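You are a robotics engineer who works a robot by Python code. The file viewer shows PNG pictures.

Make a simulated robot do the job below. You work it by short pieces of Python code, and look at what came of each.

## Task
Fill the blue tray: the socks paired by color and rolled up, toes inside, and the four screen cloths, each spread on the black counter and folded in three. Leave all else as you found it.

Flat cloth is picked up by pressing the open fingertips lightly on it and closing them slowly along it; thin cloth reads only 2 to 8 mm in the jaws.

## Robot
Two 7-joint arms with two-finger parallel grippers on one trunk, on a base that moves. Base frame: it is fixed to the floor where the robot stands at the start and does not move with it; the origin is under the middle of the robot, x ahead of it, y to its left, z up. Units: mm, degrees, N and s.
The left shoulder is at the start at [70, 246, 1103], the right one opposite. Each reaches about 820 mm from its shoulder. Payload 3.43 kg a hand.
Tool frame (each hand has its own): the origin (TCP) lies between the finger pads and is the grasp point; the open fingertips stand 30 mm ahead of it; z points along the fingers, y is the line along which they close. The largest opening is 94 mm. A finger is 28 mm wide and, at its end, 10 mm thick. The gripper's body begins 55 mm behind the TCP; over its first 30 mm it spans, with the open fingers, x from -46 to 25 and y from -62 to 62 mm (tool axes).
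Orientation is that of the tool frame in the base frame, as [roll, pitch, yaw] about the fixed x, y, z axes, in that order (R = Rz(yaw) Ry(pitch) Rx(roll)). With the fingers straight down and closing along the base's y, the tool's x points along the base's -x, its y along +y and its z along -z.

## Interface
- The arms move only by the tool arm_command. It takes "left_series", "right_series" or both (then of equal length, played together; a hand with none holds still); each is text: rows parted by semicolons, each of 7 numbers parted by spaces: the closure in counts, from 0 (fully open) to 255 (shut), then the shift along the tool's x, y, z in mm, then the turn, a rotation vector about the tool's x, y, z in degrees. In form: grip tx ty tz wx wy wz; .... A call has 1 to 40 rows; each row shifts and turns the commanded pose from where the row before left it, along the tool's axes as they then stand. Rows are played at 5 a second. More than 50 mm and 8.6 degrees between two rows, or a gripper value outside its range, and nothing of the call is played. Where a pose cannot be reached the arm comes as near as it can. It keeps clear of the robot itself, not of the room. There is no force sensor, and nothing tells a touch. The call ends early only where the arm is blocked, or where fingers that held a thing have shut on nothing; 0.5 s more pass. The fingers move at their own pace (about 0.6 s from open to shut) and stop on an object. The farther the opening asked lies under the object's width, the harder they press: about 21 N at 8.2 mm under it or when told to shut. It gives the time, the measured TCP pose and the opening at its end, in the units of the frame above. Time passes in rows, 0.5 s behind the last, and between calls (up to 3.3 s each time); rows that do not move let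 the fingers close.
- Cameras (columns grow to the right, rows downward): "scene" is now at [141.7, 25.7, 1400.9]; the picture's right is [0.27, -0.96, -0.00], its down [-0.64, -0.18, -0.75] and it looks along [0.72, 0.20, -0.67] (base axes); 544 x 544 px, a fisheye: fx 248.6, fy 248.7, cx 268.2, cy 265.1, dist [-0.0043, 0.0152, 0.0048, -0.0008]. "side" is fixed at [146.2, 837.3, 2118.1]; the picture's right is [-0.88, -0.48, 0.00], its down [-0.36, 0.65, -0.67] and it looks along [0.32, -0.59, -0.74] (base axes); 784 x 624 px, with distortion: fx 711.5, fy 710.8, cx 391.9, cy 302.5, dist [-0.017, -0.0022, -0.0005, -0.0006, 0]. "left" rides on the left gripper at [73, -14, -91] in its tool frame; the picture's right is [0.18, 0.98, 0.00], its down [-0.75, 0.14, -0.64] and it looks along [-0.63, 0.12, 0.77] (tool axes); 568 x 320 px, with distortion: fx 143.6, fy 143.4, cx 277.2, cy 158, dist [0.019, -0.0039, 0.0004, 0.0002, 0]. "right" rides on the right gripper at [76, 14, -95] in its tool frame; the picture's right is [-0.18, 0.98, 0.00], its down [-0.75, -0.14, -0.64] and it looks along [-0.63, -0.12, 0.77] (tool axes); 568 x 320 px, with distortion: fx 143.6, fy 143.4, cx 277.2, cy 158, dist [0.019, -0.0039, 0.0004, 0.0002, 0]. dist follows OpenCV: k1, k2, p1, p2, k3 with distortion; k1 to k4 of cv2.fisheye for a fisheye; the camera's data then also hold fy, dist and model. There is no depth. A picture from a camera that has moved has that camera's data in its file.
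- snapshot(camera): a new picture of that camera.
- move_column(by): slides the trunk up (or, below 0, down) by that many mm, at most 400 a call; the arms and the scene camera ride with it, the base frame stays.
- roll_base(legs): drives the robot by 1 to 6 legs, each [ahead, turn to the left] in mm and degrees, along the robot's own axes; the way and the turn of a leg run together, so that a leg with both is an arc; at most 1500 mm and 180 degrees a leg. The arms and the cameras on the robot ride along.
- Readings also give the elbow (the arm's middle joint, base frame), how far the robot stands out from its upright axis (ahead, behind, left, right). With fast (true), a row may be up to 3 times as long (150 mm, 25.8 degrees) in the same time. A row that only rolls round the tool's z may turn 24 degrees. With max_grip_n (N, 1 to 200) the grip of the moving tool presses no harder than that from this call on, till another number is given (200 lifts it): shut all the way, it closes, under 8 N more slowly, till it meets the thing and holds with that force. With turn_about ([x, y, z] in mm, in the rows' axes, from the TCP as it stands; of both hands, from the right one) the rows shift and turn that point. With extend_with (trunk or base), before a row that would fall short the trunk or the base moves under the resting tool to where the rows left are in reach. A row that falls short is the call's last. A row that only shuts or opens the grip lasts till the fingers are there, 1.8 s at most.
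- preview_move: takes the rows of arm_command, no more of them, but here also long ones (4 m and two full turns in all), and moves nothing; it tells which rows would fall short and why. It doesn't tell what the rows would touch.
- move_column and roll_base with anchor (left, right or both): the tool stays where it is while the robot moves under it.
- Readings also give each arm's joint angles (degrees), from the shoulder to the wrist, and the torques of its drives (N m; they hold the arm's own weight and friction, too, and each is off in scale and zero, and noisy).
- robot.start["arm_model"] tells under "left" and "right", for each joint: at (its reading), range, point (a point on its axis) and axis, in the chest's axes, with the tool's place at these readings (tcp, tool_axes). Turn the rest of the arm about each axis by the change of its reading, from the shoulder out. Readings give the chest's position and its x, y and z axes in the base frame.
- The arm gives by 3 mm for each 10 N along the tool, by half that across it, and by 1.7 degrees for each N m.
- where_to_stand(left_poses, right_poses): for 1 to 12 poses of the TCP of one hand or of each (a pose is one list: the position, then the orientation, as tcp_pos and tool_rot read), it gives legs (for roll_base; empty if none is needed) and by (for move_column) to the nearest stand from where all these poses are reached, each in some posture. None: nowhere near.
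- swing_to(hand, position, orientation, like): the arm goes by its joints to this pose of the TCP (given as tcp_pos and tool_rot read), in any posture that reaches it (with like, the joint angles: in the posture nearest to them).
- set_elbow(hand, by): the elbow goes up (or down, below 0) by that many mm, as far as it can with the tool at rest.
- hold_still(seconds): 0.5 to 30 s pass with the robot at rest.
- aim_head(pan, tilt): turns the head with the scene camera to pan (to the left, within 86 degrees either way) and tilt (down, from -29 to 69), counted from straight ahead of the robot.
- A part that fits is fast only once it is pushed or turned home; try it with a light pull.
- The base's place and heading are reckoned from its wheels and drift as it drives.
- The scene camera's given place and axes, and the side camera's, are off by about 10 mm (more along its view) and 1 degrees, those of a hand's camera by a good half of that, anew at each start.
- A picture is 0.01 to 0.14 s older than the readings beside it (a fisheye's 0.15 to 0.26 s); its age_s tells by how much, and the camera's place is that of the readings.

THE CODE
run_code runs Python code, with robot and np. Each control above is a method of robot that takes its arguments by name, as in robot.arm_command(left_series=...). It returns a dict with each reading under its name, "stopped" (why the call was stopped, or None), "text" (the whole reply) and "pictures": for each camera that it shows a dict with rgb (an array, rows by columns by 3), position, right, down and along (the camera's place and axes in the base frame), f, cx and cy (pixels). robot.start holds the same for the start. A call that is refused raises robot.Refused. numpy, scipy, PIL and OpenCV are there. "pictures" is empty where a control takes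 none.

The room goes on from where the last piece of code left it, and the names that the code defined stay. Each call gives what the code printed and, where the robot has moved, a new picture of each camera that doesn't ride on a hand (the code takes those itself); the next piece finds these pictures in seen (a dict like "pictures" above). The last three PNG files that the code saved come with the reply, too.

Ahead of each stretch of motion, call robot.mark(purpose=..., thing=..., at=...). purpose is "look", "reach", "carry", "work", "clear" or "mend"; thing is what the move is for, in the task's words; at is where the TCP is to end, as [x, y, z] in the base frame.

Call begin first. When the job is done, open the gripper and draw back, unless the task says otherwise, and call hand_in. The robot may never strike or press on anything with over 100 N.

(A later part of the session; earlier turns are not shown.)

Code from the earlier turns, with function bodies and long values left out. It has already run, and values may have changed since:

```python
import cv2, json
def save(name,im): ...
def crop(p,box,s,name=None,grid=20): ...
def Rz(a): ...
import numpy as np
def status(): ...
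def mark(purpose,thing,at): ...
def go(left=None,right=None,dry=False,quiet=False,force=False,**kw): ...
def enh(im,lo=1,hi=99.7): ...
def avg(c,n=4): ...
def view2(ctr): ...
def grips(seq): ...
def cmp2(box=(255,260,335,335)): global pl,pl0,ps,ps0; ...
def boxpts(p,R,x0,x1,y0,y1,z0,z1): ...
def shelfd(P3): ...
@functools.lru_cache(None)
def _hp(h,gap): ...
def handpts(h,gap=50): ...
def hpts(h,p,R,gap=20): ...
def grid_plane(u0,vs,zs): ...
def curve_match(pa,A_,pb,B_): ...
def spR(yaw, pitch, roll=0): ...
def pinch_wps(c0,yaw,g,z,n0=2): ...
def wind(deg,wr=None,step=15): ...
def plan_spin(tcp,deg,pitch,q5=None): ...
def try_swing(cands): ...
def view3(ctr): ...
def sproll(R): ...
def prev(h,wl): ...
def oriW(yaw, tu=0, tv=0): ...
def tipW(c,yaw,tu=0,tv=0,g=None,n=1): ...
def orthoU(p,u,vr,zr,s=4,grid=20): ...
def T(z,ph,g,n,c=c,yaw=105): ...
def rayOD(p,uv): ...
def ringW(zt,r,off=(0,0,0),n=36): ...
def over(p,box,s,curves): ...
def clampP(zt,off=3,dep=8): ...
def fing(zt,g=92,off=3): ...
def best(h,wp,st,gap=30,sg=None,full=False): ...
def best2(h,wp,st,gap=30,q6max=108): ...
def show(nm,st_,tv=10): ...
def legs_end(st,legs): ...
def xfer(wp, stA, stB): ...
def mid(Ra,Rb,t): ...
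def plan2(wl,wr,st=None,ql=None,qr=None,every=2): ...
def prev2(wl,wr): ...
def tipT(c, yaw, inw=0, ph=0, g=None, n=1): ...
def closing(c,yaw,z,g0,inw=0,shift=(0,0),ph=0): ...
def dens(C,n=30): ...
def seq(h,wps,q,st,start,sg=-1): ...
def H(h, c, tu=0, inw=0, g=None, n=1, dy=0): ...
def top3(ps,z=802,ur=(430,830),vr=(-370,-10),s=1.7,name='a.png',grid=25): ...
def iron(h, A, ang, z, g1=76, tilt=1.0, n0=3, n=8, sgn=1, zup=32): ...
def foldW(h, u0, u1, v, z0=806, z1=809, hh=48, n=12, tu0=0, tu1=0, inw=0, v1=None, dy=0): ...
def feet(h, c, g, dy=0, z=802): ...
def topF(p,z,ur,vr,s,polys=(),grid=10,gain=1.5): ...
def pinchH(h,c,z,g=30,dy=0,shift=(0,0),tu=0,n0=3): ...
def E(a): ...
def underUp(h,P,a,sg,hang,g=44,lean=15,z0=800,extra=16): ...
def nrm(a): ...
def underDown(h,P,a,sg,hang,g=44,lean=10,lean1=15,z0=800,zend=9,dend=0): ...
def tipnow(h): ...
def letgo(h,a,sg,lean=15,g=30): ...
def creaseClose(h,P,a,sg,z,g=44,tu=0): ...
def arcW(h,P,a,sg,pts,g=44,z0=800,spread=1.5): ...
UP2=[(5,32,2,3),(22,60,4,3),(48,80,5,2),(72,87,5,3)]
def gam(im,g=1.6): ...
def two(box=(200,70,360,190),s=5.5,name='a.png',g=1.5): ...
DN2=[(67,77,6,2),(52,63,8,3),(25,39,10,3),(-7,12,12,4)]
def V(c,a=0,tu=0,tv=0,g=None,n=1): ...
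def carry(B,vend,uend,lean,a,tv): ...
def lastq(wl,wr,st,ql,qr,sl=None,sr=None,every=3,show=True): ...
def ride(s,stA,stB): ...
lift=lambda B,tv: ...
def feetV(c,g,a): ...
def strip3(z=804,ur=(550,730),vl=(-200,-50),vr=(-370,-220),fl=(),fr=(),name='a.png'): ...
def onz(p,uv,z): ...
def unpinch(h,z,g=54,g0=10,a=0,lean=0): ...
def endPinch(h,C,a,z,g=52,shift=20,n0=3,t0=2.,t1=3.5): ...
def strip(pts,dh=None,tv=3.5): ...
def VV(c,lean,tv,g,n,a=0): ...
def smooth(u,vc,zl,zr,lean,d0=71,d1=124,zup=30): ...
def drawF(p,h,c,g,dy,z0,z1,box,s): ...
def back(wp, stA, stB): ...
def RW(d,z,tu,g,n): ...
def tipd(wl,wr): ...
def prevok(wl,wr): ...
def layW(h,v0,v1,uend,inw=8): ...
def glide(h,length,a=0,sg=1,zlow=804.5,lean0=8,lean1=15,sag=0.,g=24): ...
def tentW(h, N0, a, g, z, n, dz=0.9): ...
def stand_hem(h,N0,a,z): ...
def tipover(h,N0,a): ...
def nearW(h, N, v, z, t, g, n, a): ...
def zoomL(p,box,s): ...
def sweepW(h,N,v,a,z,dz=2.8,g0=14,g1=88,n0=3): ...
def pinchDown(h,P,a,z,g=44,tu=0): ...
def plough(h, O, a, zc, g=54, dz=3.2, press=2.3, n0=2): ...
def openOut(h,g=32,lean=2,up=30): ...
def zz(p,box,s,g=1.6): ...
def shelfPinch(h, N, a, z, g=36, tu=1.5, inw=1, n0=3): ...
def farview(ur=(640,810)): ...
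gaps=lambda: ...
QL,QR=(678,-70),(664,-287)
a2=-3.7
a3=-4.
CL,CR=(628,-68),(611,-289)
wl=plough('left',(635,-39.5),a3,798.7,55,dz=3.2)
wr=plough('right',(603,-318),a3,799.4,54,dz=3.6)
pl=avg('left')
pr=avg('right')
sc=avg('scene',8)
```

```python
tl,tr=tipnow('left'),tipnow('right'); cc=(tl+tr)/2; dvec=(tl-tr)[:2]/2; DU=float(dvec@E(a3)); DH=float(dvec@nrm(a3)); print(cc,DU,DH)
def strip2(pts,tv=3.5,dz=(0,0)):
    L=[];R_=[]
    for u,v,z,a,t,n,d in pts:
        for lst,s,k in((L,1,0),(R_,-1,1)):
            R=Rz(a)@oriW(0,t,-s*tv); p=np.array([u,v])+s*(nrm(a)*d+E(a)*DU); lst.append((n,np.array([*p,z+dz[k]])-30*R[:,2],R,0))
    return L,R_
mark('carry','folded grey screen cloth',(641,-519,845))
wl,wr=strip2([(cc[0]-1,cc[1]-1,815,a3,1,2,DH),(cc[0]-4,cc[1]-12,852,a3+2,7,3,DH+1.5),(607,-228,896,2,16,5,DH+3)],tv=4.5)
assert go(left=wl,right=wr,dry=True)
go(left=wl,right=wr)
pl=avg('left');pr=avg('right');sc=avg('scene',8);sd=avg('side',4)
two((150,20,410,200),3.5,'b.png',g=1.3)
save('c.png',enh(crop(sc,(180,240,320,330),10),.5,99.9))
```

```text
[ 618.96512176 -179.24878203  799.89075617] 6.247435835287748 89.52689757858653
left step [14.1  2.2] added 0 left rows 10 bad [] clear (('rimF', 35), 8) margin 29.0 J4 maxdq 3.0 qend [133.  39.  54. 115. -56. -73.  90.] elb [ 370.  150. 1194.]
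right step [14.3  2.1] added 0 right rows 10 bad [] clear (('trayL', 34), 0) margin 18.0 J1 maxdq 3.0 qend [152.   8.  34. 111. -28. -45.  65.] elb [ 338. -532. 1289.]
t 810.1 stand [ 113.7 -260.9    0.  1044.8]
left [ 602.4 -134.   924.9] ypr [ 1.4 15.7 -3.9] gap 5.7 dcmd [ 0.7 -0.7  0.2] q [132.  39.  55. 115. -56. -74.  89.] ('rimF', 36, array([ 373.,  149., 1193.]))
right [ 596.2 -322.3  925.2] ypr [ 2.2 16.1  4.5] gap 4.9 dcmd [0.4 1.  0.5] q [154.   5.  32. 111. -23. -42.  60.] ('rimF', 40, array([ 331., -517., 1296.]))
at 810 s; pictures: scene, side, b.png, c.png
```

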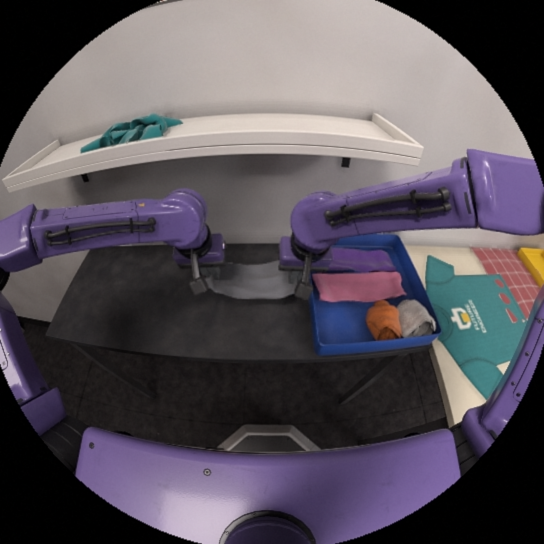

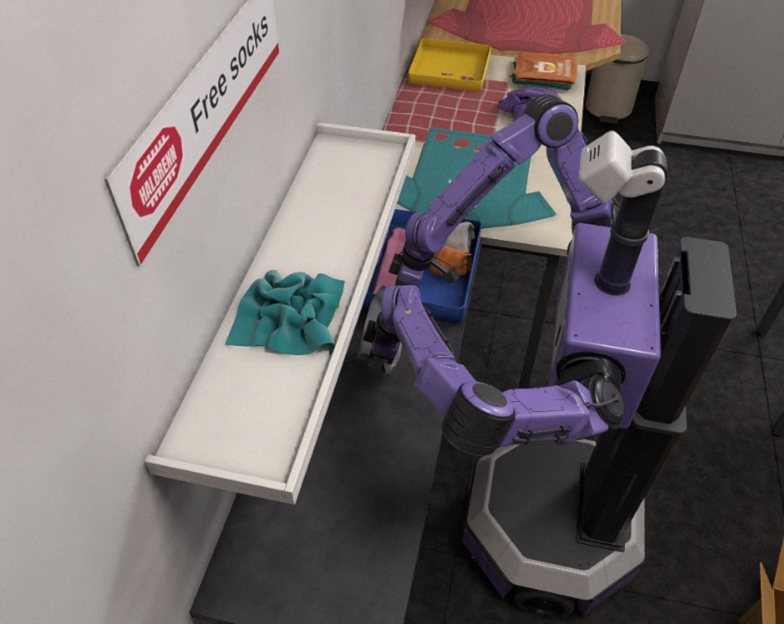

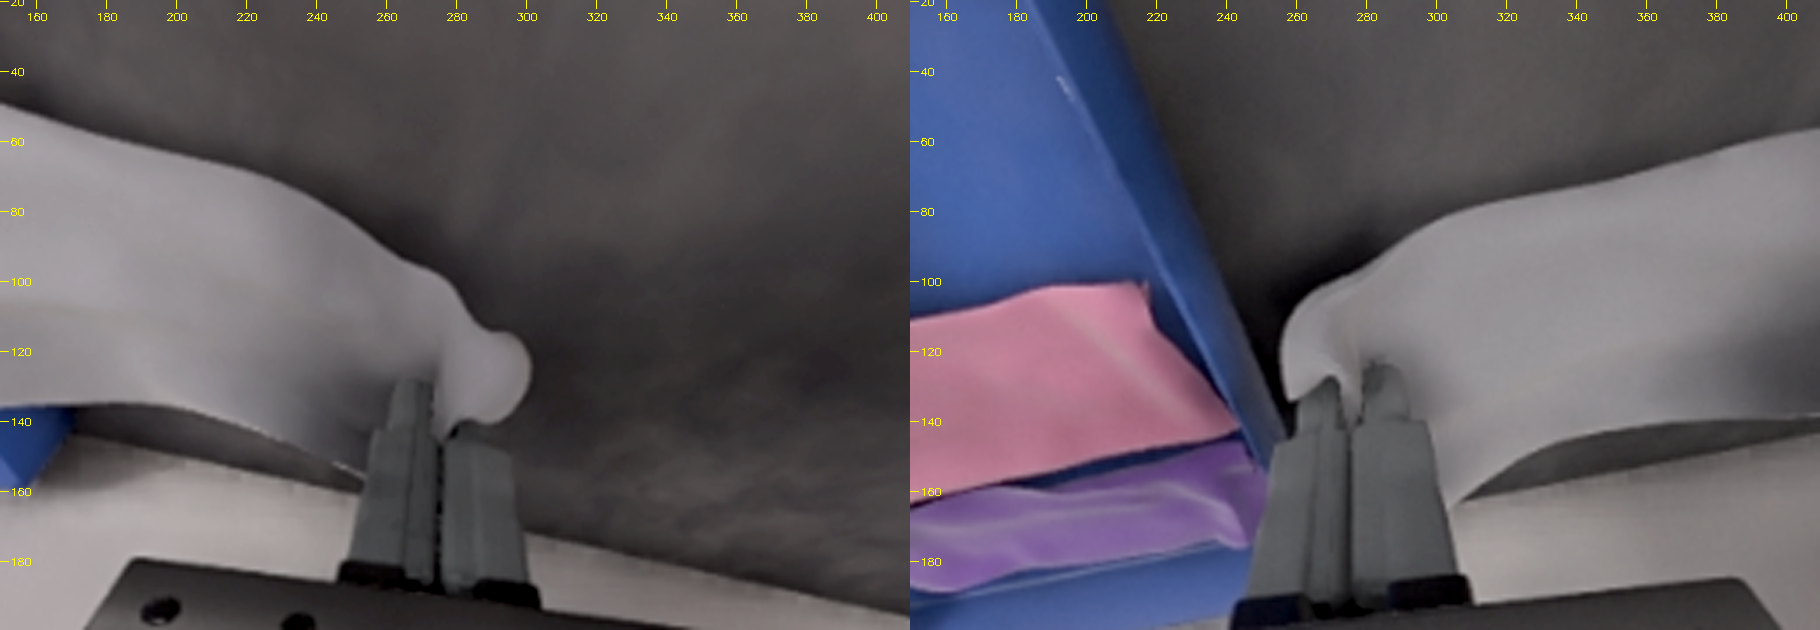

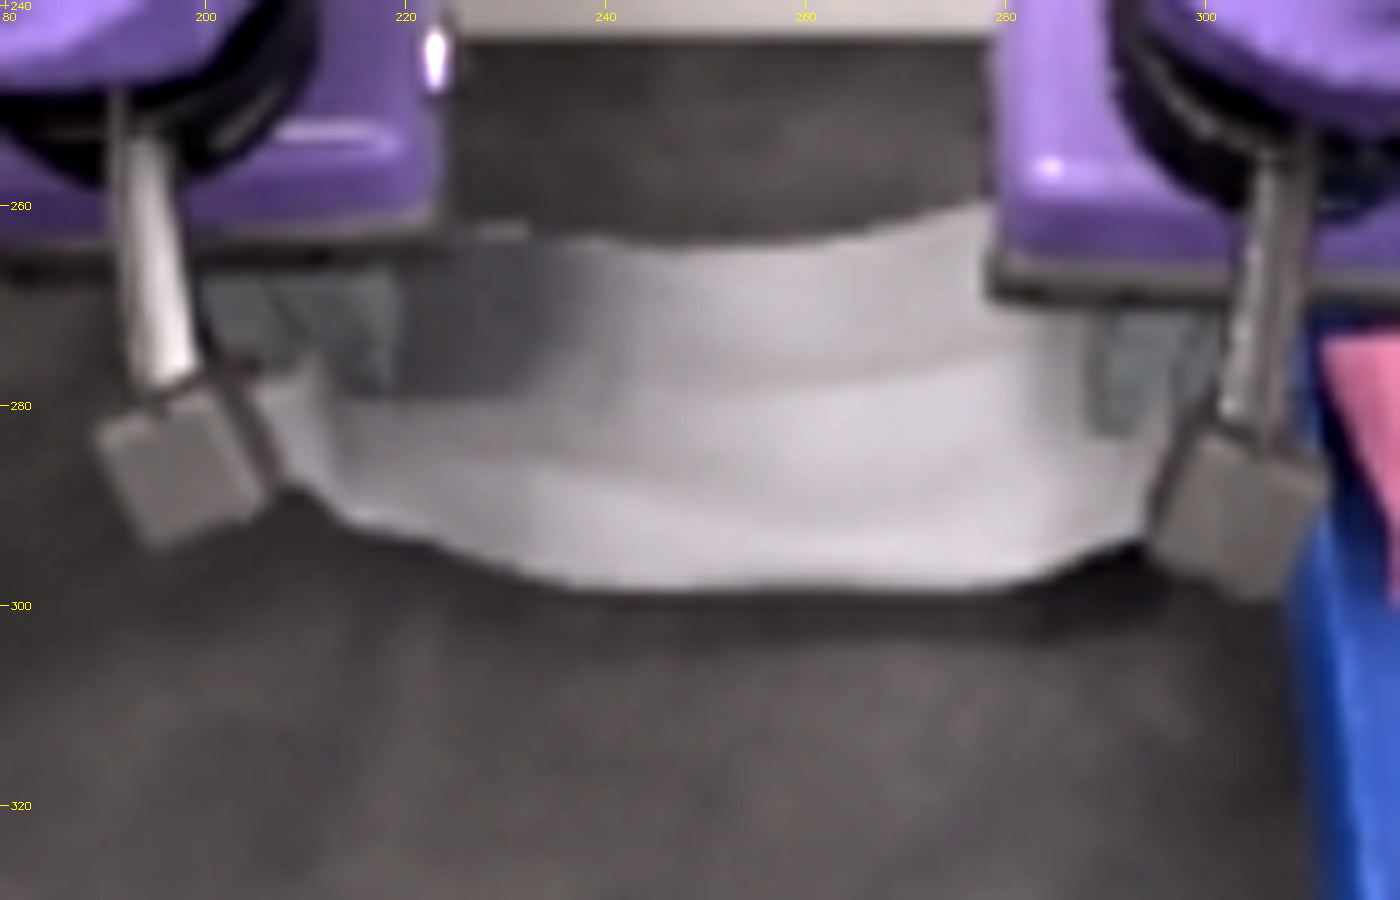

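```python
import linecache, inspect, re
status()
print(gaps())
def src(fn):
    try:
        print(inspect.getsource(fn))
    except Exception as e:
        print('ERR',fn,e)
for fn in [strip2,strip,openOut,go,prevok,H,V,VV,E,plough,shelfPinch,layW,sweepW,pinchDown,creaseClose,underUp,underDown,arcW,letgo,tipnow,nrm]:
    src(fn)
print(DU,DH,UP2,DN2)
```

```text
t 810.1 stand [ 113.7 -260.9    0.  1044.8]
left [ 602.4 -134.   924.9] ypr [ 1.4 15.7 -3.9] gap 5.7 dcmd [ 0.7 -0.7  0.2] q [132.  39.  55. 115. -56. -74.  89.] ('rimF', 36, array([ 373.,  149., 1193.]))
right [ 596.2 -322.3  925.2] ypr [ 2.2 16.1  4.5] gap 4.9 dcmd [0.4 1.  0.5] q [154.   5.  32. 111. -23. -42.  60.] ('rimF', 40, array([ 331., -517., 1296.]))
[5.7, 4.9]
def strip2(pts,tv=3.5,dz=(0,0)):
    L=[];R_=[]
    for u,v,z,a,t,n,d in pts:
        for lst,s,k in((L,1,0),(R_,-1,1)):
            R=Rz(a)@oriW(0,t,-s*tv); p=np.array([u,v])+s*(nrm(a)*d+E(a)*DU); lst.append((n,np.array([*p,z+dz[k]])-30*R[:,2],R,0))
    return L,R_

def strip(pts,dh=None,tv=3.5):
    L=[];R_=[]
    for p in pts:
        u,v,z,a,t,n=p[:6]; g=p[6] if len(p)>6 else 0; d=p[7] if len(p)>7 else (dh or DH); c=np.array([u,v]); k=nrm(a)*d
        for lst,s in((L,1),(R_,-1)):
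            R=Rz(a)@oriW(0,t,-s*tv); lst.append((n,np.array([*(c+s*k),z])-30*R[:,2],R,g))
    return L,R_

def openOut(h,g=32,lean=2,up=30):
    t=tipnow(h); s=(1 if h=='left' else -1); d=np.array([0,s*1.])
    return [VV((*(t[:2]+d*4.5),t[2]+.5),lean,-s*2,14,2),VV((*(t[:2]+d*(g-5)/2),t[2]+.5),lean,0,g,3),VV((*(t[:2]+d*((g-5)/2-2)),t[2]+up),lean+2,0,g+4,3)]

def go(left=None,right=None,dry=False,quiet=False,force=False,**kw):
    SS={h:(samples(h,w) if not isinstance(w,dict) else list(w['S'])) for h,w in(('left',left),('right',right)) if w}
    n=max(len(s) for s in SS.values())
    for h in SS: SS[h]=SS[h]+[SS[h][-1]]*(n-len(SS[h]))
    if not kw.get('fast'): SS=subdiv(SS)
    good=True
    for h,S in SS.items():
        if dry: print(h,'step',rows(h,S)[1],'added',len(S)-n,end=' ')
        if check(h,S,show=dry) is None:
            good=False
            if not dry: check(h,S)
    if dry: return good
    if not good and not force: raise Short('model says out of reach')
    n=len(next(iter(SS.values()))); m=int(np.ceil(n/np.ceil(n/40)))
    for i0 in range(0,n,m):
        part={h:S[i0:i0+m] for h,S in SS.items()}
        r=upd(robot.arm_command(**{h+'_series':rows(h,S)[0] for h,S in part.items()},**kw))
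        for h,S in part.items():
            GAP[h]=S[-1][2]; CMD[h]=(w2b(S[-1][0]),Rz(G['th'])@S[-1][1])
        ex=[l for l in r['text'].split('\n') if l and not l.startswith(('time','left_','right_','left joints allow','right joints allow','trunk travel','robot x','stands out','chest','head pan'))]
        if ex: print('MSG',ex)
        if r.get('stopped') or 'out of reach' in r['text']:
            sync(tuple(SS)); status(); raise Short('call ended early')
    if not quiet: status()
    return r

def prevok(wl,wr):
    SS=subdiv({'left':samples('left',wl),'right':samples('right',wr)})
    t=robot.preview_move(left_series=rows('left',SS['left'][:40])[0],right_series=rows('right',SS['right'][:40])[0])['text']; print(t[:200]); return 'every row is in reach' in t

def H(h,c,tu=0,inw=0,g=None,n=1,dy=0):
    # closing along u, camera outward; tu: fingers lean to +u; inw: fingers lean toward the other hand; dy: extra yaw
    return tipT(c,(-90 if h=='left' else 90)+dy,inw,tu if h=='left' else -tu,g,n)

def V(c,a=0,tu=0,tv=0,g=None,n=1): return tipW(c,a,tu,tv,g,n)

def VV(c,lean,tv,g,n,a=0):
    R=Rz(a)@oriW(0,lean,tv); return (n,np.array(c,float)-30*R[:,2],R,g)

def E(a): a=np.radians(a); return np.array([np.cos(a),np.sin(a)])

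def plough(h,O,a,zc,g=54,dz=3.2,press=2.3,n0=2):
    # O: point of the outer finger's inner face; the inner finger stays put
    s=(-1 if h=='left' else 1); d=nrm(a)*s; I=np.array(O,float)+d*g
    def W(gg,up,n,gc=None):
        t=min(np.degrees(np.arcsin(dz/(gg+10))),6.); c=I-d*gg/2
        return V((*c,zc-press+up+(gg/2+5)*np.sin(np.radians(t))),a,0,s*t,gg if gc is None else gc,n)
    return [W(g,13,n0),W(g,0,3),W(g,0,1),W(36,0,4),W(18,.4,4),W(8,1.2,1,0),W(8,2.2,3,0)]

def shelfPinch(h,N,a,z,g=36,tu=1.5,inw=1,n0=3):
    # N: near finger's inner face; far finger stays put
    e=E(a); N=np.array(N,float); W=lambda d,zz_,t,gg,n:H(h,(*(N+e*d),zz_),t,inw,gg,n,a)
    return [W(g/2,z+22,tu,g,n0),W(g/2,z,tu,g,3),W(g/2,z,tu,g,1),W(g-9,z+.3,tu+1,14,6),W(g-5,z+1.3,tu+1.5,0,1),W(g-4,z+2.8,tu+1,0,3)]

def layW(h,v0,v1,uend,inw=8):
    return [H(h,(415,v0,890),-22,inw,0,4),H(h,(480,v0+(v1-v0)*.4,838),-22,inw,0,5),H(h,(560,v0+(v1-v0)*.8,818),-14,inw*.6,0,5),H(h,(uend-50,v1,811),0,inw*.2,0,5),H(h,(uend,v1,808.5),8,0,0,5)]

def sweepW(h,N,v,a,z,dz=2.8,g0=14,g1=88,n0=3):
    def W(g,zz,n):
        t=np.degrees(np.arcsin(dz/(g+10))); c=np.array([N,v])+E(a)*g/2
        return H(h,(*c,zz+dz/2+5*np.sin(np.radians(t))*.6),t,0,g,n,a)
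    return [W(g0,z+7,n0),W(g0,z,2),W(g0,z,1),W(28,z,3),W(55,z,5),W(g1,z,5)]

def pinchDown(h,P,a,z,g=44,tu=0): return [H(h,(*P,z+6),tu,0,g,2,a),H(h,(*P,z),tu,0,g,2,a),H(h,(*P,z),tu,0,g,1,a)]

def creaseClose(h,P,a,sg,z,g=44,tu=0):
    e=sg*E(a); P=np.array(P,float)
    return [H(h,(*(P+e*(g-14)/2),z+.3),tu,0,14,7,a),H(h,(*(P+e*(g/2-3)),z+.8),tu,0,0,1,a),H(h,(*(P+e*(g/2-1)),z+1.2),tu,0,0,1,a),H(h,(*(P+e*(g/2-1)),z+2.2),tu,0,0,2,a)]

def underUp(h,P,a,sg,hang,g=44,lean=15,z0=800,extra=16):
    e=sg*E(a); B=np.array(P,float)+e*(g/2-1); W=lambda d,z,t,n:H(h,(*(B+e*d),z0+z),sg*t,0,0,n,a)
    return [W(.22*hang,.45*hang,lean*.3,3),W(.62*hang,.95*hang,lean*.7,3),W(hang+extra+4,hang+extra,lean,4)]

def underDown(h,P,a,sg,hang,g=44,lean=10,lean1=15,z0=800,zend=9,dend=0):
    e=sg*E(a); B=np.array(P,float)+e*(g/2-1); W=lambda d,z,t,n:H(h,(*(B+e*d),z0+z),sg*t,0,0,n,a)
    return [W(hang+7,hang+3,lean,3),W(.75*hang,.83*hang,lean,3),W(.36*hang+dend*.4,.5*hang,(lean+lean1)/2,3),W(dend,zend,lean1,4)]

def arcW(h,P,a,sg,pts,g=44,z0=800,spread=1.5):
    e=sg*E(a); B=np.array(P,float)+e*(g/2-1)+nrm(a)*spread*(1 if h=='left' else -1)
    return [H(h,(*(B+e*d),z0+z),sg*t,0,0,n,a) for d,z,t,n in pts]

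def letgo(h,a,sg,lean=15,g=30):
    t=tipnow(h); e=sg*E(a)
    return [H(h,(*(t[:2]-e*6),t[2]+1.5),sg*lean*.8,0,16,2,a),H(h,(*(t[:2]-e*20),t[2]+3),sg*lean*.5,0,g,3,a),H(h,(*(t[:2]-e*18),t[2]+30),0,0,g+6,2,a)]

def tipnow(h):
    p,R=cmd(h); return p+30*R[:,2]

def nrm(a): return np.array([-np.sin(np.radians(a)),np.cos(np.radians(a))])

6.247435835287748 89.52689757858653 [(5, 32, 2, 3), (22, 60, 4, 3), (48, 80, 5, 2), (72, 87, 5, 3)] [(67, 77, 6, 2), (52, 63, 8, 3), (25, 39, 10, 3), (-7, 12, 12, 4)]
at 810 s; pictures: none, as the robot has not moved
```

```python
pts=[(614,-320,904,2,18,5,DH+3.5),(626,-440,904,1,18,6,DH+4),(638,-508,892,0,16,4,DH+5),(642,-519,858,0,10,3,DH+5)]
wl,wr=strip2(pts)
print(go(left=wl,right=wr,dry=True)); print(prevok(wl,wr))
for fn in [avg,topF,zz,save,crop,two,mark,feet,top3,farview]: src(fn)
sc=avg('scene',2); sd=avg('side',2)
save('a.png',np.hstack([cv2.resize(sc['rgb'],(816,816)),cv2.resize(sd['rgb'],(1025,816))]))
```

```text
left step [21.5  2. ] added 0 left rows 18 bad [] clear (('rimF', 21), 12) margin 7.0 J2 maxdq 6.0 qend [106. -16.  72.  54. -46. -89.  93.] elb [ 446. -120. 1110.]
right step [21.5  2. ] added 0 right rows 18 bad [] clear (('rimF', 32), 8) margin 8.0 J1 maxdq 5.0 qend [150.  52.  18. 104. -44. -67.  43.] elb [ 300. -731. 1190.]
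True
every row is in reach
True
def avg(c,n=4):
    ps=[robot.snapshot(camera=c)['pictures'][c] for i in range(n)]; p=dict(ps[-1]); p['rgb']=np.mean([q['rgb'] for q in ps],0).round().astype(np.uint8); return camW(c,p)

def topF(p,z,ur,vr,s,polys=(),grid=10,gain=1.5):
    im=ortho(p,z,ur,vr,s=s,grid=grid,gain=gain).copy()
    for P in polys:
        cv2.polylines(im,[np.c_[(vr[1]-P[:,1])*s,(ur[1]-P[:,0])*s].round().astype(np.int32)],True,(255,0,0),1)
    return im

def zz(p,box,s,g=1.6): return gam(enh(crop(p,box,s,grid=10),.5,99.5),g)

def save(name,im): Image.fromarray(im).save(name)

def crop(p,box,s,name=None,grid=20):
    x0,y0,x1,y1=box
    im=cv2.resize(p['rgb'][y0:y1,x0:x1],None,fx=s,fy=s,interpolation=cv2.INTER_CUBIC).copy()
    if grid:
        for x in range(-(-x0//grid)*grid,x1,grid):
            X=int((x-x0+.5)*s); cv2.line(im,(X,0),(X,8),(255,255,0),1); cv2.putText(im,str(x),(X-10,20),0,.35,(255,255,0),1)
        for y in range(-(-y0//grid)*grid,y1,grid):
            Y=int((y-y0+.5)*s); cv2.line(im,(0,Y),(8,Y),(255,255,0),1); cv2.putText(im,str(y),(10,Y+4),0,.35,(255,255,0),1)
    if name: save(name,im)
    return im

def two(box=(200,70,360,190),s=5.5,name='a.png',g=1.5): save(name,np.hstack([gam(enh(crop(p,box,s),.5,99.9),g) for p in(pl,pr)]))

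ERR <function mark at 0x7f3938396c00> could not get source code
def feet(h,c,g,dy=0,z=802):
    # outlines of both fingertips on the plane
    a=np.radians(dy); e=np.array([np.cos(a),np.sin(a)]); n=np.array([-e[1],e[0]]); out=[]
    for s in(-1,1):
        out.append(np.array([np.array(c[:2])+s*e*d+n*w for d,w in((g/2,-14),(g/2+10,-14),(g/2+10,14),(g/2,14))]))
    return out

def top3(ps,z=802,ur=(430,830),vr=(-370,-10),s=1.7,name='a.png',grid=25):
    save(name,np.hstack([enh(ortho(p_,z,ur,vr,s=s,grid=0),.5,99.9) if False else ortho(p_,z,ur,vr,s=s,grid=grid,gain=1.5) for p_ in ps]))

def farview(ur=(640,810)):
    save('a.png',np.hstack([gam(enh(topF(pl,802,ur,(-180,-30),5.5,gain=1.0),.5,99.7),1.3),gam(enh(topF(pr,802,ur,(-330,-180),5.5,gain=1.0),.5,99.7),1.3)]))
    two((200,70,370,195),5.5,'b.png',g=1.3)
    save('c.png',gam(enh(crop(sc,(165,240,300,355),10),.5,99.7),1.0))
at 810 s; pictures: scene, side, a.png
```

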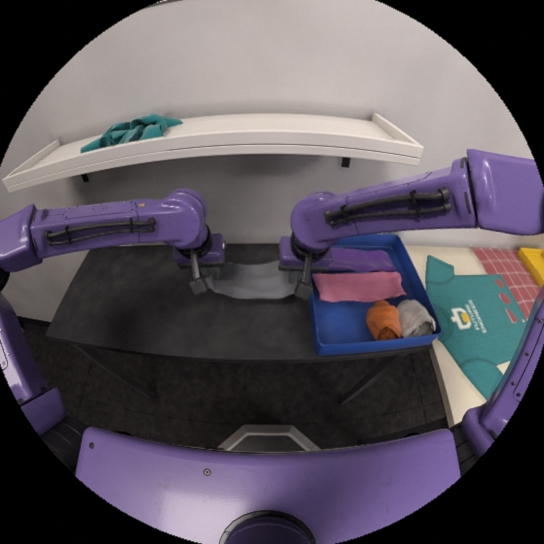

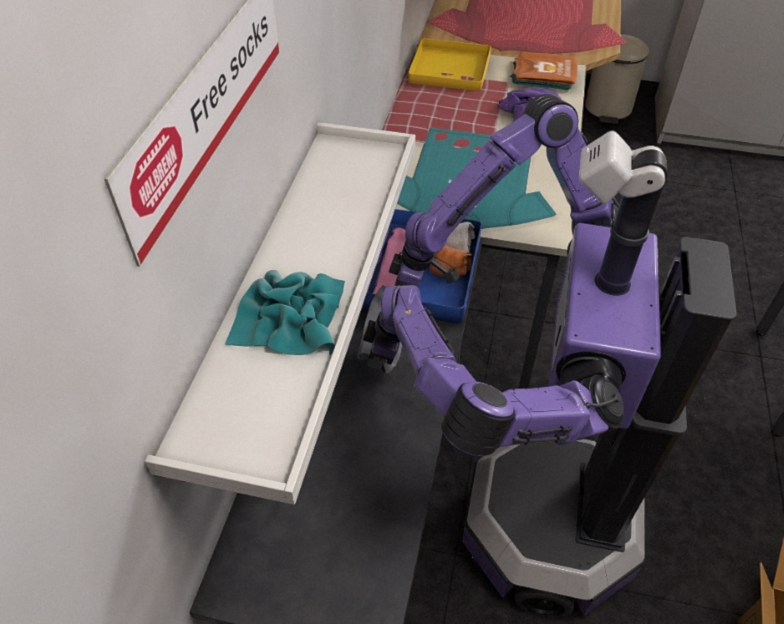

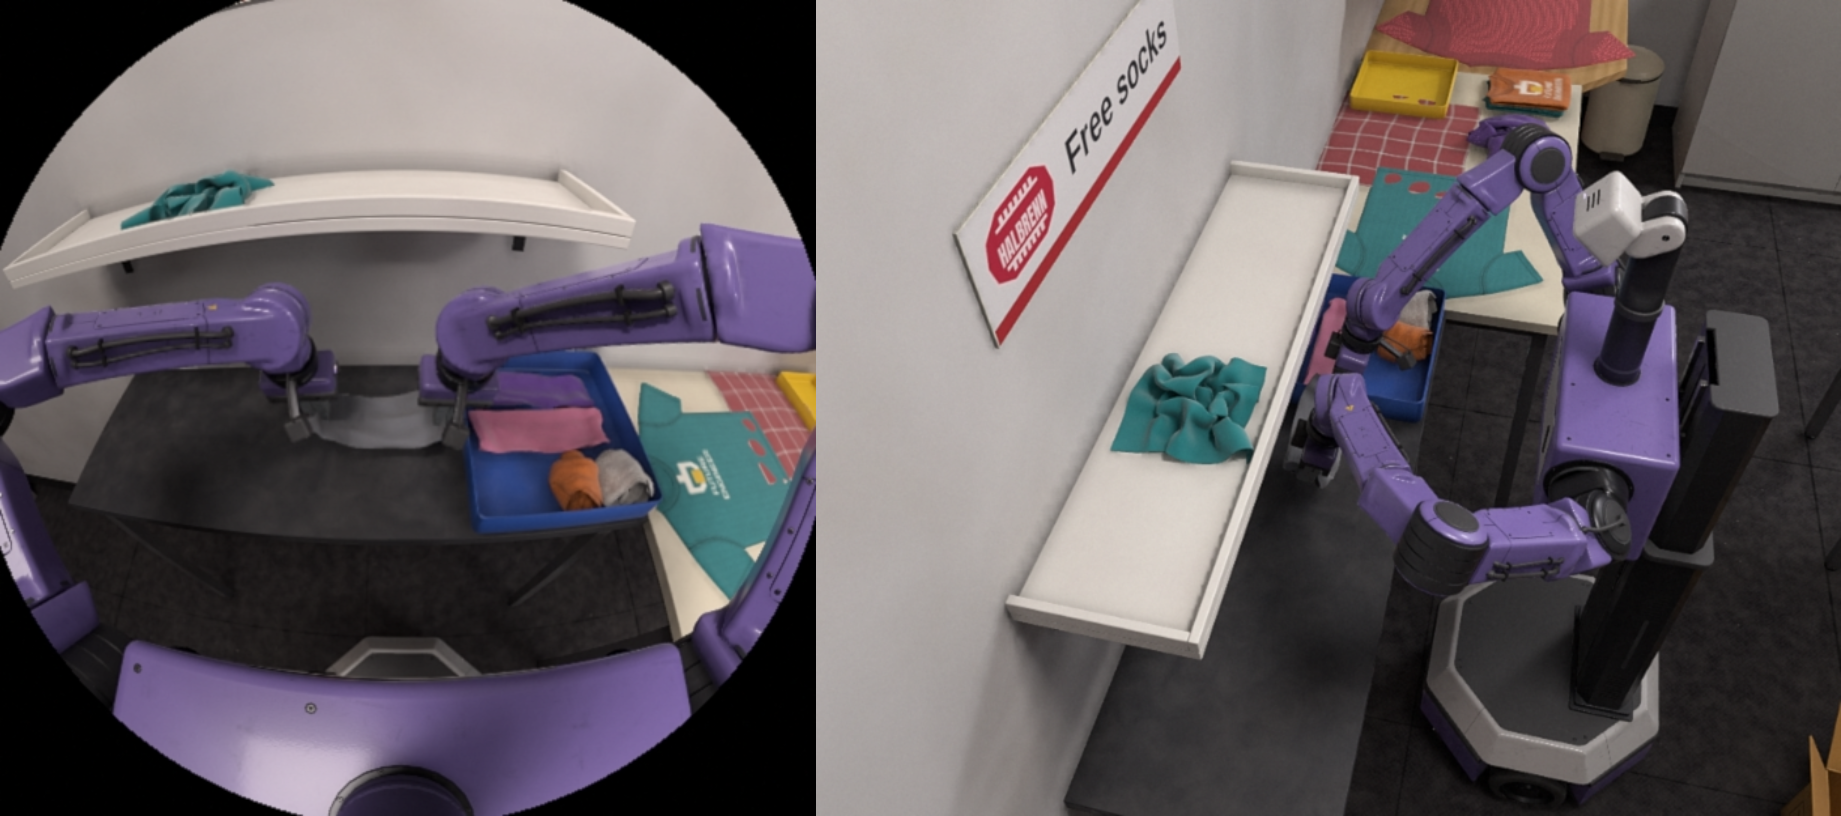

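```python
mark('carry','grey screen cloth',(640,-519,845))
go(left=wl,right=wr,force=True)
pl=avg('left',3); pr=avg('right',3); sc=avg('scene',3)
print(gaps())
save('a.png',np.hstack([cv2.resize(gam(p['rgb'],1.2),None,fx=1.65,fy=1.65,interpolation=cv2.INTER_CUBIC) for p in(pl,pr)]))
save('b.png',zz(sc,(290,220,450,370),7,1.1))
```

```text
t 814.3 stand [ 113.5 -261.1    0.  1044.1]
left [ 641.6 -423.5  885.7] ypr [-0.2  9.9 -3. ] gap 5.7 dcmd [-1.5 -0.9 -1.8] q [110. -18.  64.  54. -38. -84.  90.] ('brkR2', 46, array([ 438., -129., 1125.]))
right [ 632.1 -614.6  888. ] ypr [ 0.3 10.1  3.4] gap 4.9 dcmd [1.6 0.7 0.5] q [154.  39.   6. 104. -31. -55.  30.] ('trayR', 52, array([ 310., -687., 1235.]))
[5.7, 4.9]
at 814 s; pictures: scene, side, a.png, b.png
```

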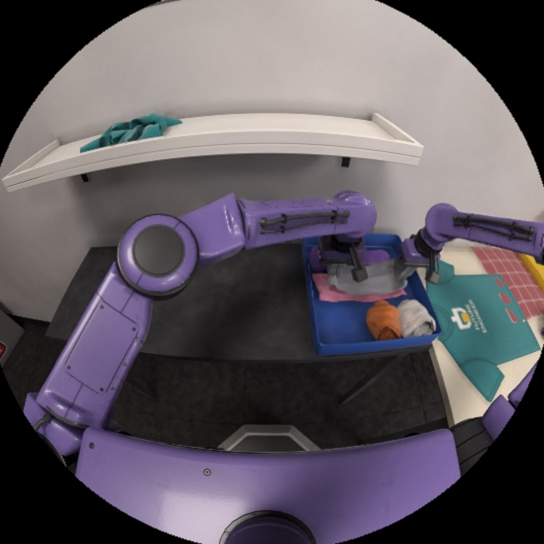

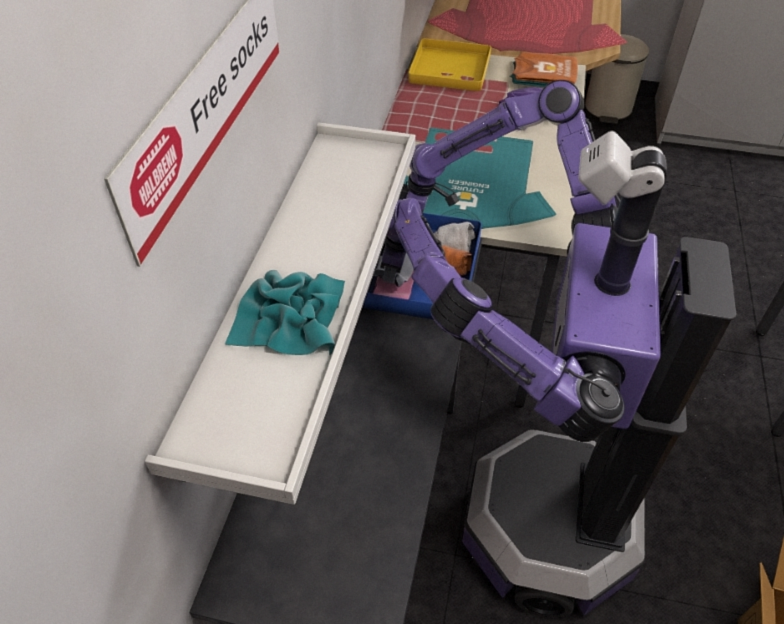

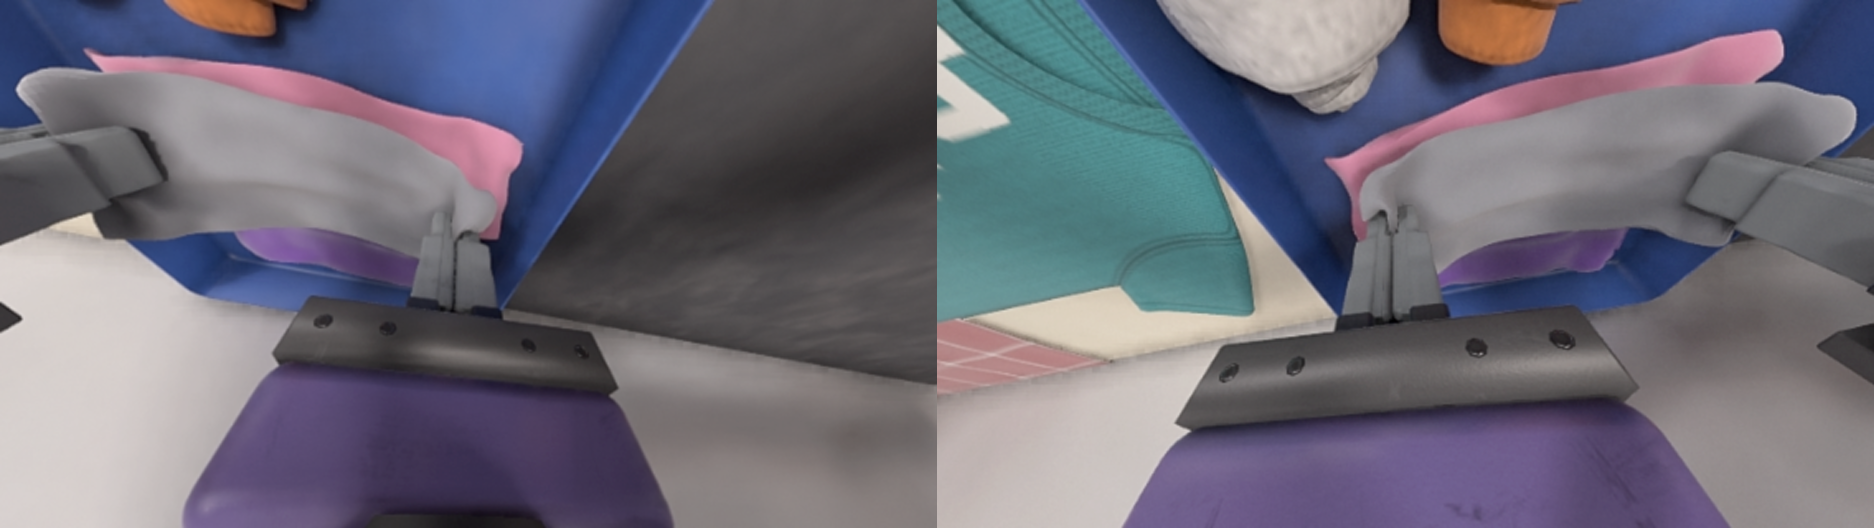

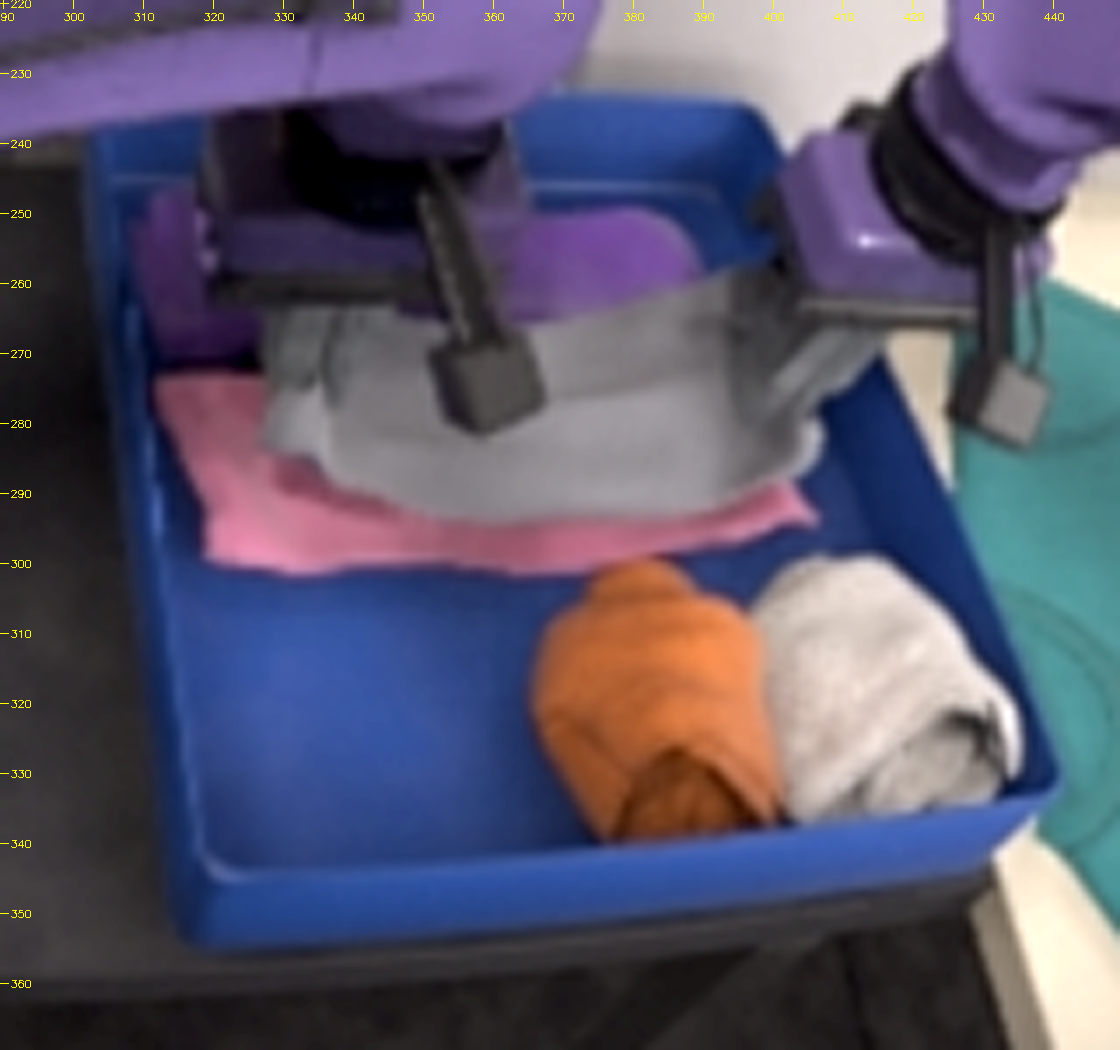

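```python
pts=[(641,-518,832,0,5,3,DH+6),(640.5,-518,816,0,2,3,DH+7)]
wl,wr=strip2(pts)
print(go(left=wl,right=wr,dry=True)); ok=prevok(wl,wr)
if ok:
    go(left=wl,right=wr,force=True)
    pl=avg('left',3); pr=avg('right',3); sc=avg('scene',3)
    print(gaps())
    save('a.png',np.hstack([cv2.resize(gam(p['rgb'],1.2),None,fx=1.65,fy=1.65,interpolation=cv2.INTER_CUBIC) for p in(pl,pr)]))
    save('b.png',zz(sc,(290,220,450,370),7,1.1))
```

```text
left step [10.   1.7] added 0 left rows 6 bad [] clear (('trayL', 38), 4) margin 4.0 J2 maxdq 3.0 qend [ 96. -19.  76.  43. -45. -95.  89.] elb [ 448. -134. 1066.]
right step [10.   1.7] added 0 right rows 6 bad [] clear (('trayR', 40), 5) margin 18.0 J1 maxdq 2.0 qend [144.  36.   8.  97. -24. -59.  27.] elb [ 348. -674. 1217.]
True
every row is in reach
t 816.1 stand [ 113.5 -261.2    0.  1044.7]
left [ 644.4 -420.6  843.9] ypr [-0.1  1.7 -3.1] gap 5.7 dcmd [-1.3 -1.  -2. ] q [101. -21.  66.  42. -35. -90.  85.] ('trayL', 39, array([ 442., -142., 1082.]))
right [ 635.3 -615.2  846.9] ypr [0.1 2.1 3.6] gap 4.9 dcmd [2.1 1.1 1. ] q [143.  37.  10.  97. -25. -60.  28.] ('trayR', 41, array([ 348., -678., 1214.]))
[5.7, 4.9]
at 816 s; pictures: scene, side, a.png, b.png
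```

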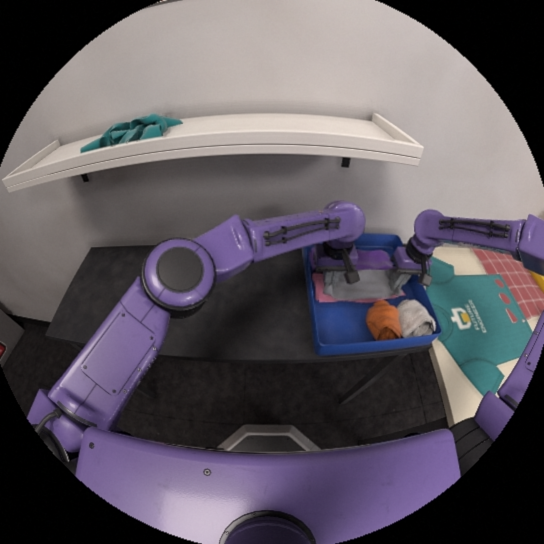

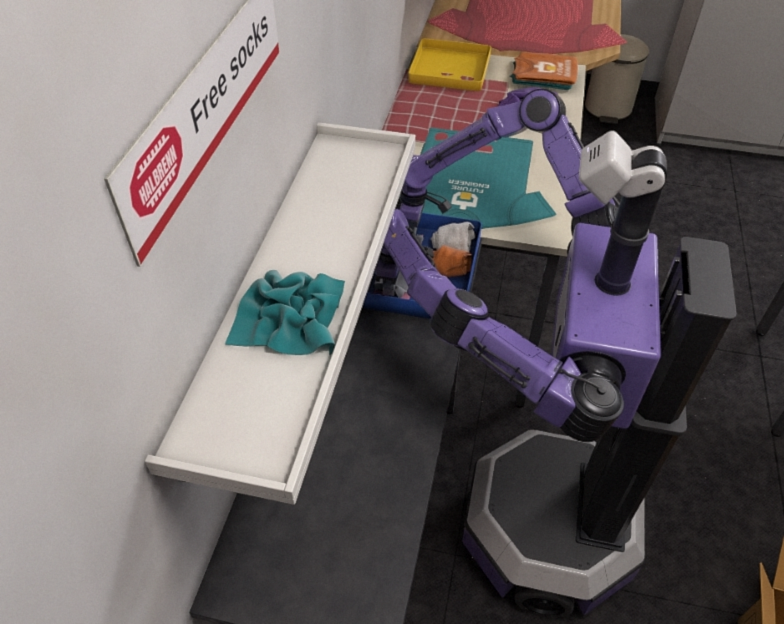

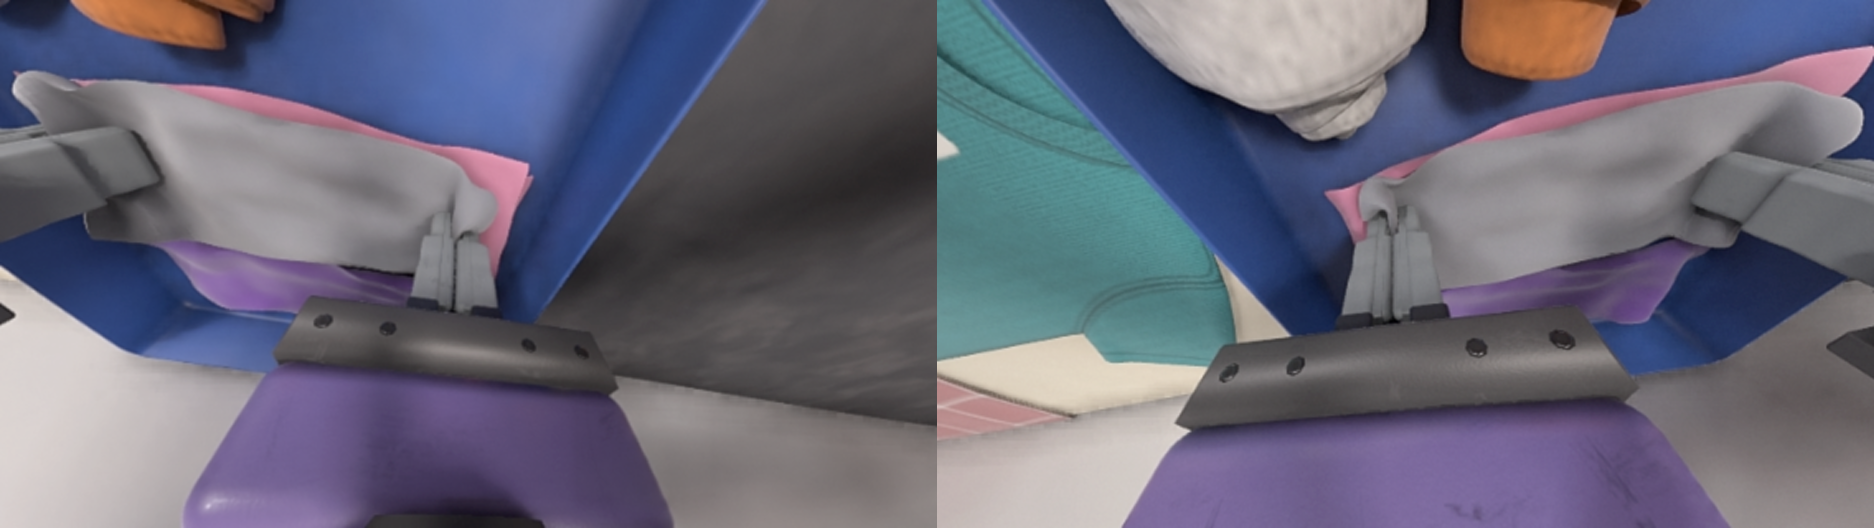

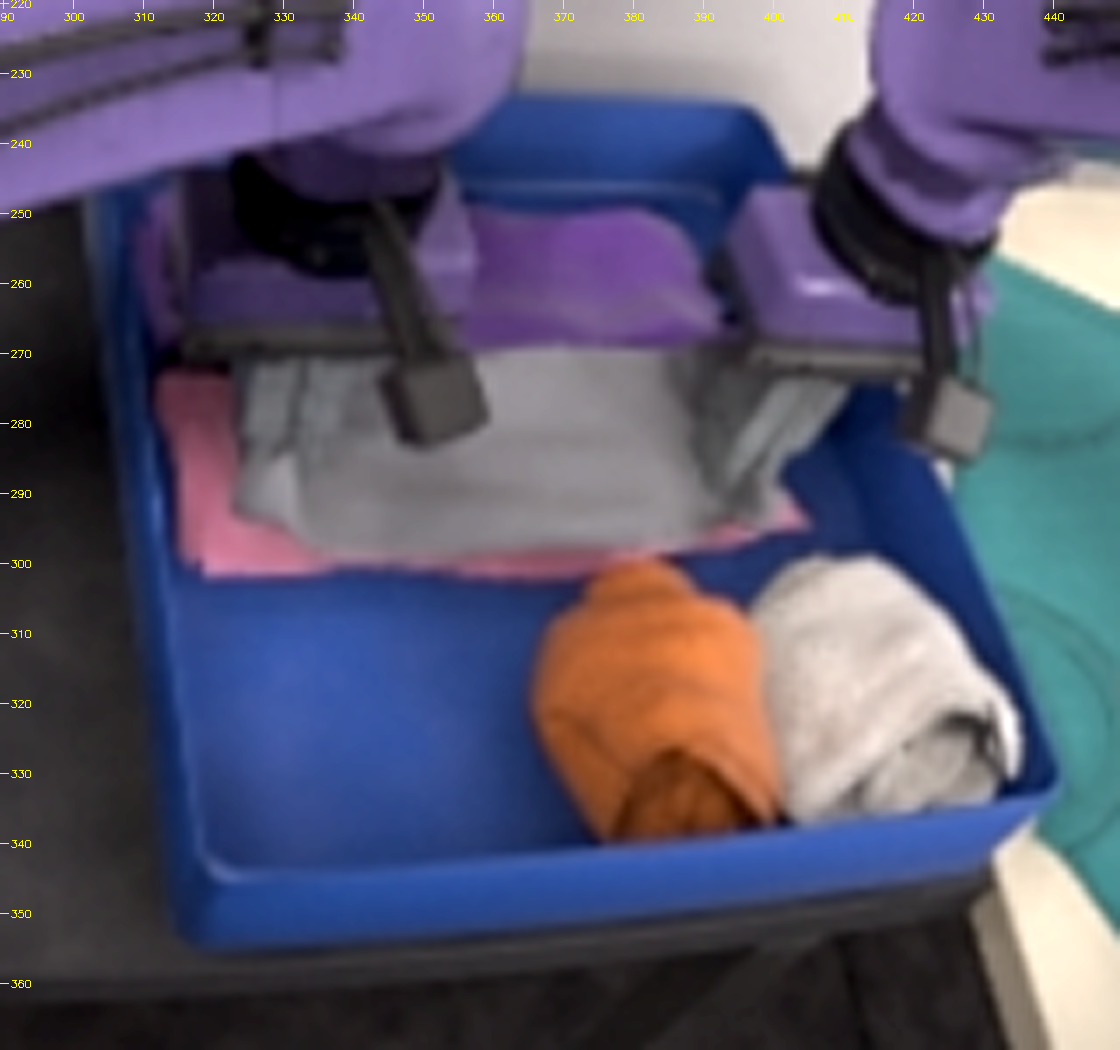

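```python
wl,wr=openOut('left'),openOut('right')
print(go(left=wl,right=wr,dry=True)); ok=prevok(wl,wr)
if ok:
    mark('clear','grey screen cloth',tuple(wl[-1][1]))
    go(left=wl,right=wr,force=True)
    pl=avg('left',3); pr=avg('right',3); sc=avg('scene',3)
    save('a.png',np.hstack([cv2.resize(gam(p['rgb'],1.2),None,fx=1.65,fy=1.65,interpolation=cv2.INTER_CUBIC) for p in(pl,pr)]))
    save('b.png',zz(sc,(290,220,450,370),7,1.1))
```

```text
left step [13.3  0.7] added 0 left rows 8 bad [] clear (('trayL', 13), 4) margin 3.0 J2 maxdq 4.0 qend [  98.  -17.   80.   46.  -48. -102.   94.] elb [ 449. -128. 1077.]
right step [13.3  0.7] added 0 right rows 8 bad [] clear (('trayR', 17), 4) margin 21.0 J1 maxdq 2.0 qend [149.  36.   7.  99. -27. -62.  31.] elb [ 331. -675. 1231.]
True
every row is in reach
t 818.6 stand [ 113.5 -261.2    0.  1044.8]
left [ 643.8 -410.7  873.9] ypr [-0.1  3.7  0.4] gap 34.8 dcmd [-0.8 -0.7 -2. ] q [106. -20.  65.  45. -33. -94.  88.] ('trayL', 17, array([ 439., -140., 1105.]))
right [ 634.  -625.4  877.1] ypr [0.1 4.1 0. ] gap 36.2 dcmd [1.8 0.7 1.2] q [149.  36.   8.  99. -27. -62.  31.] ('trayR', 22, array([ 332., -674., 1232.]))
at 819 s; pictures: scene, side, a.png, b.png
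```

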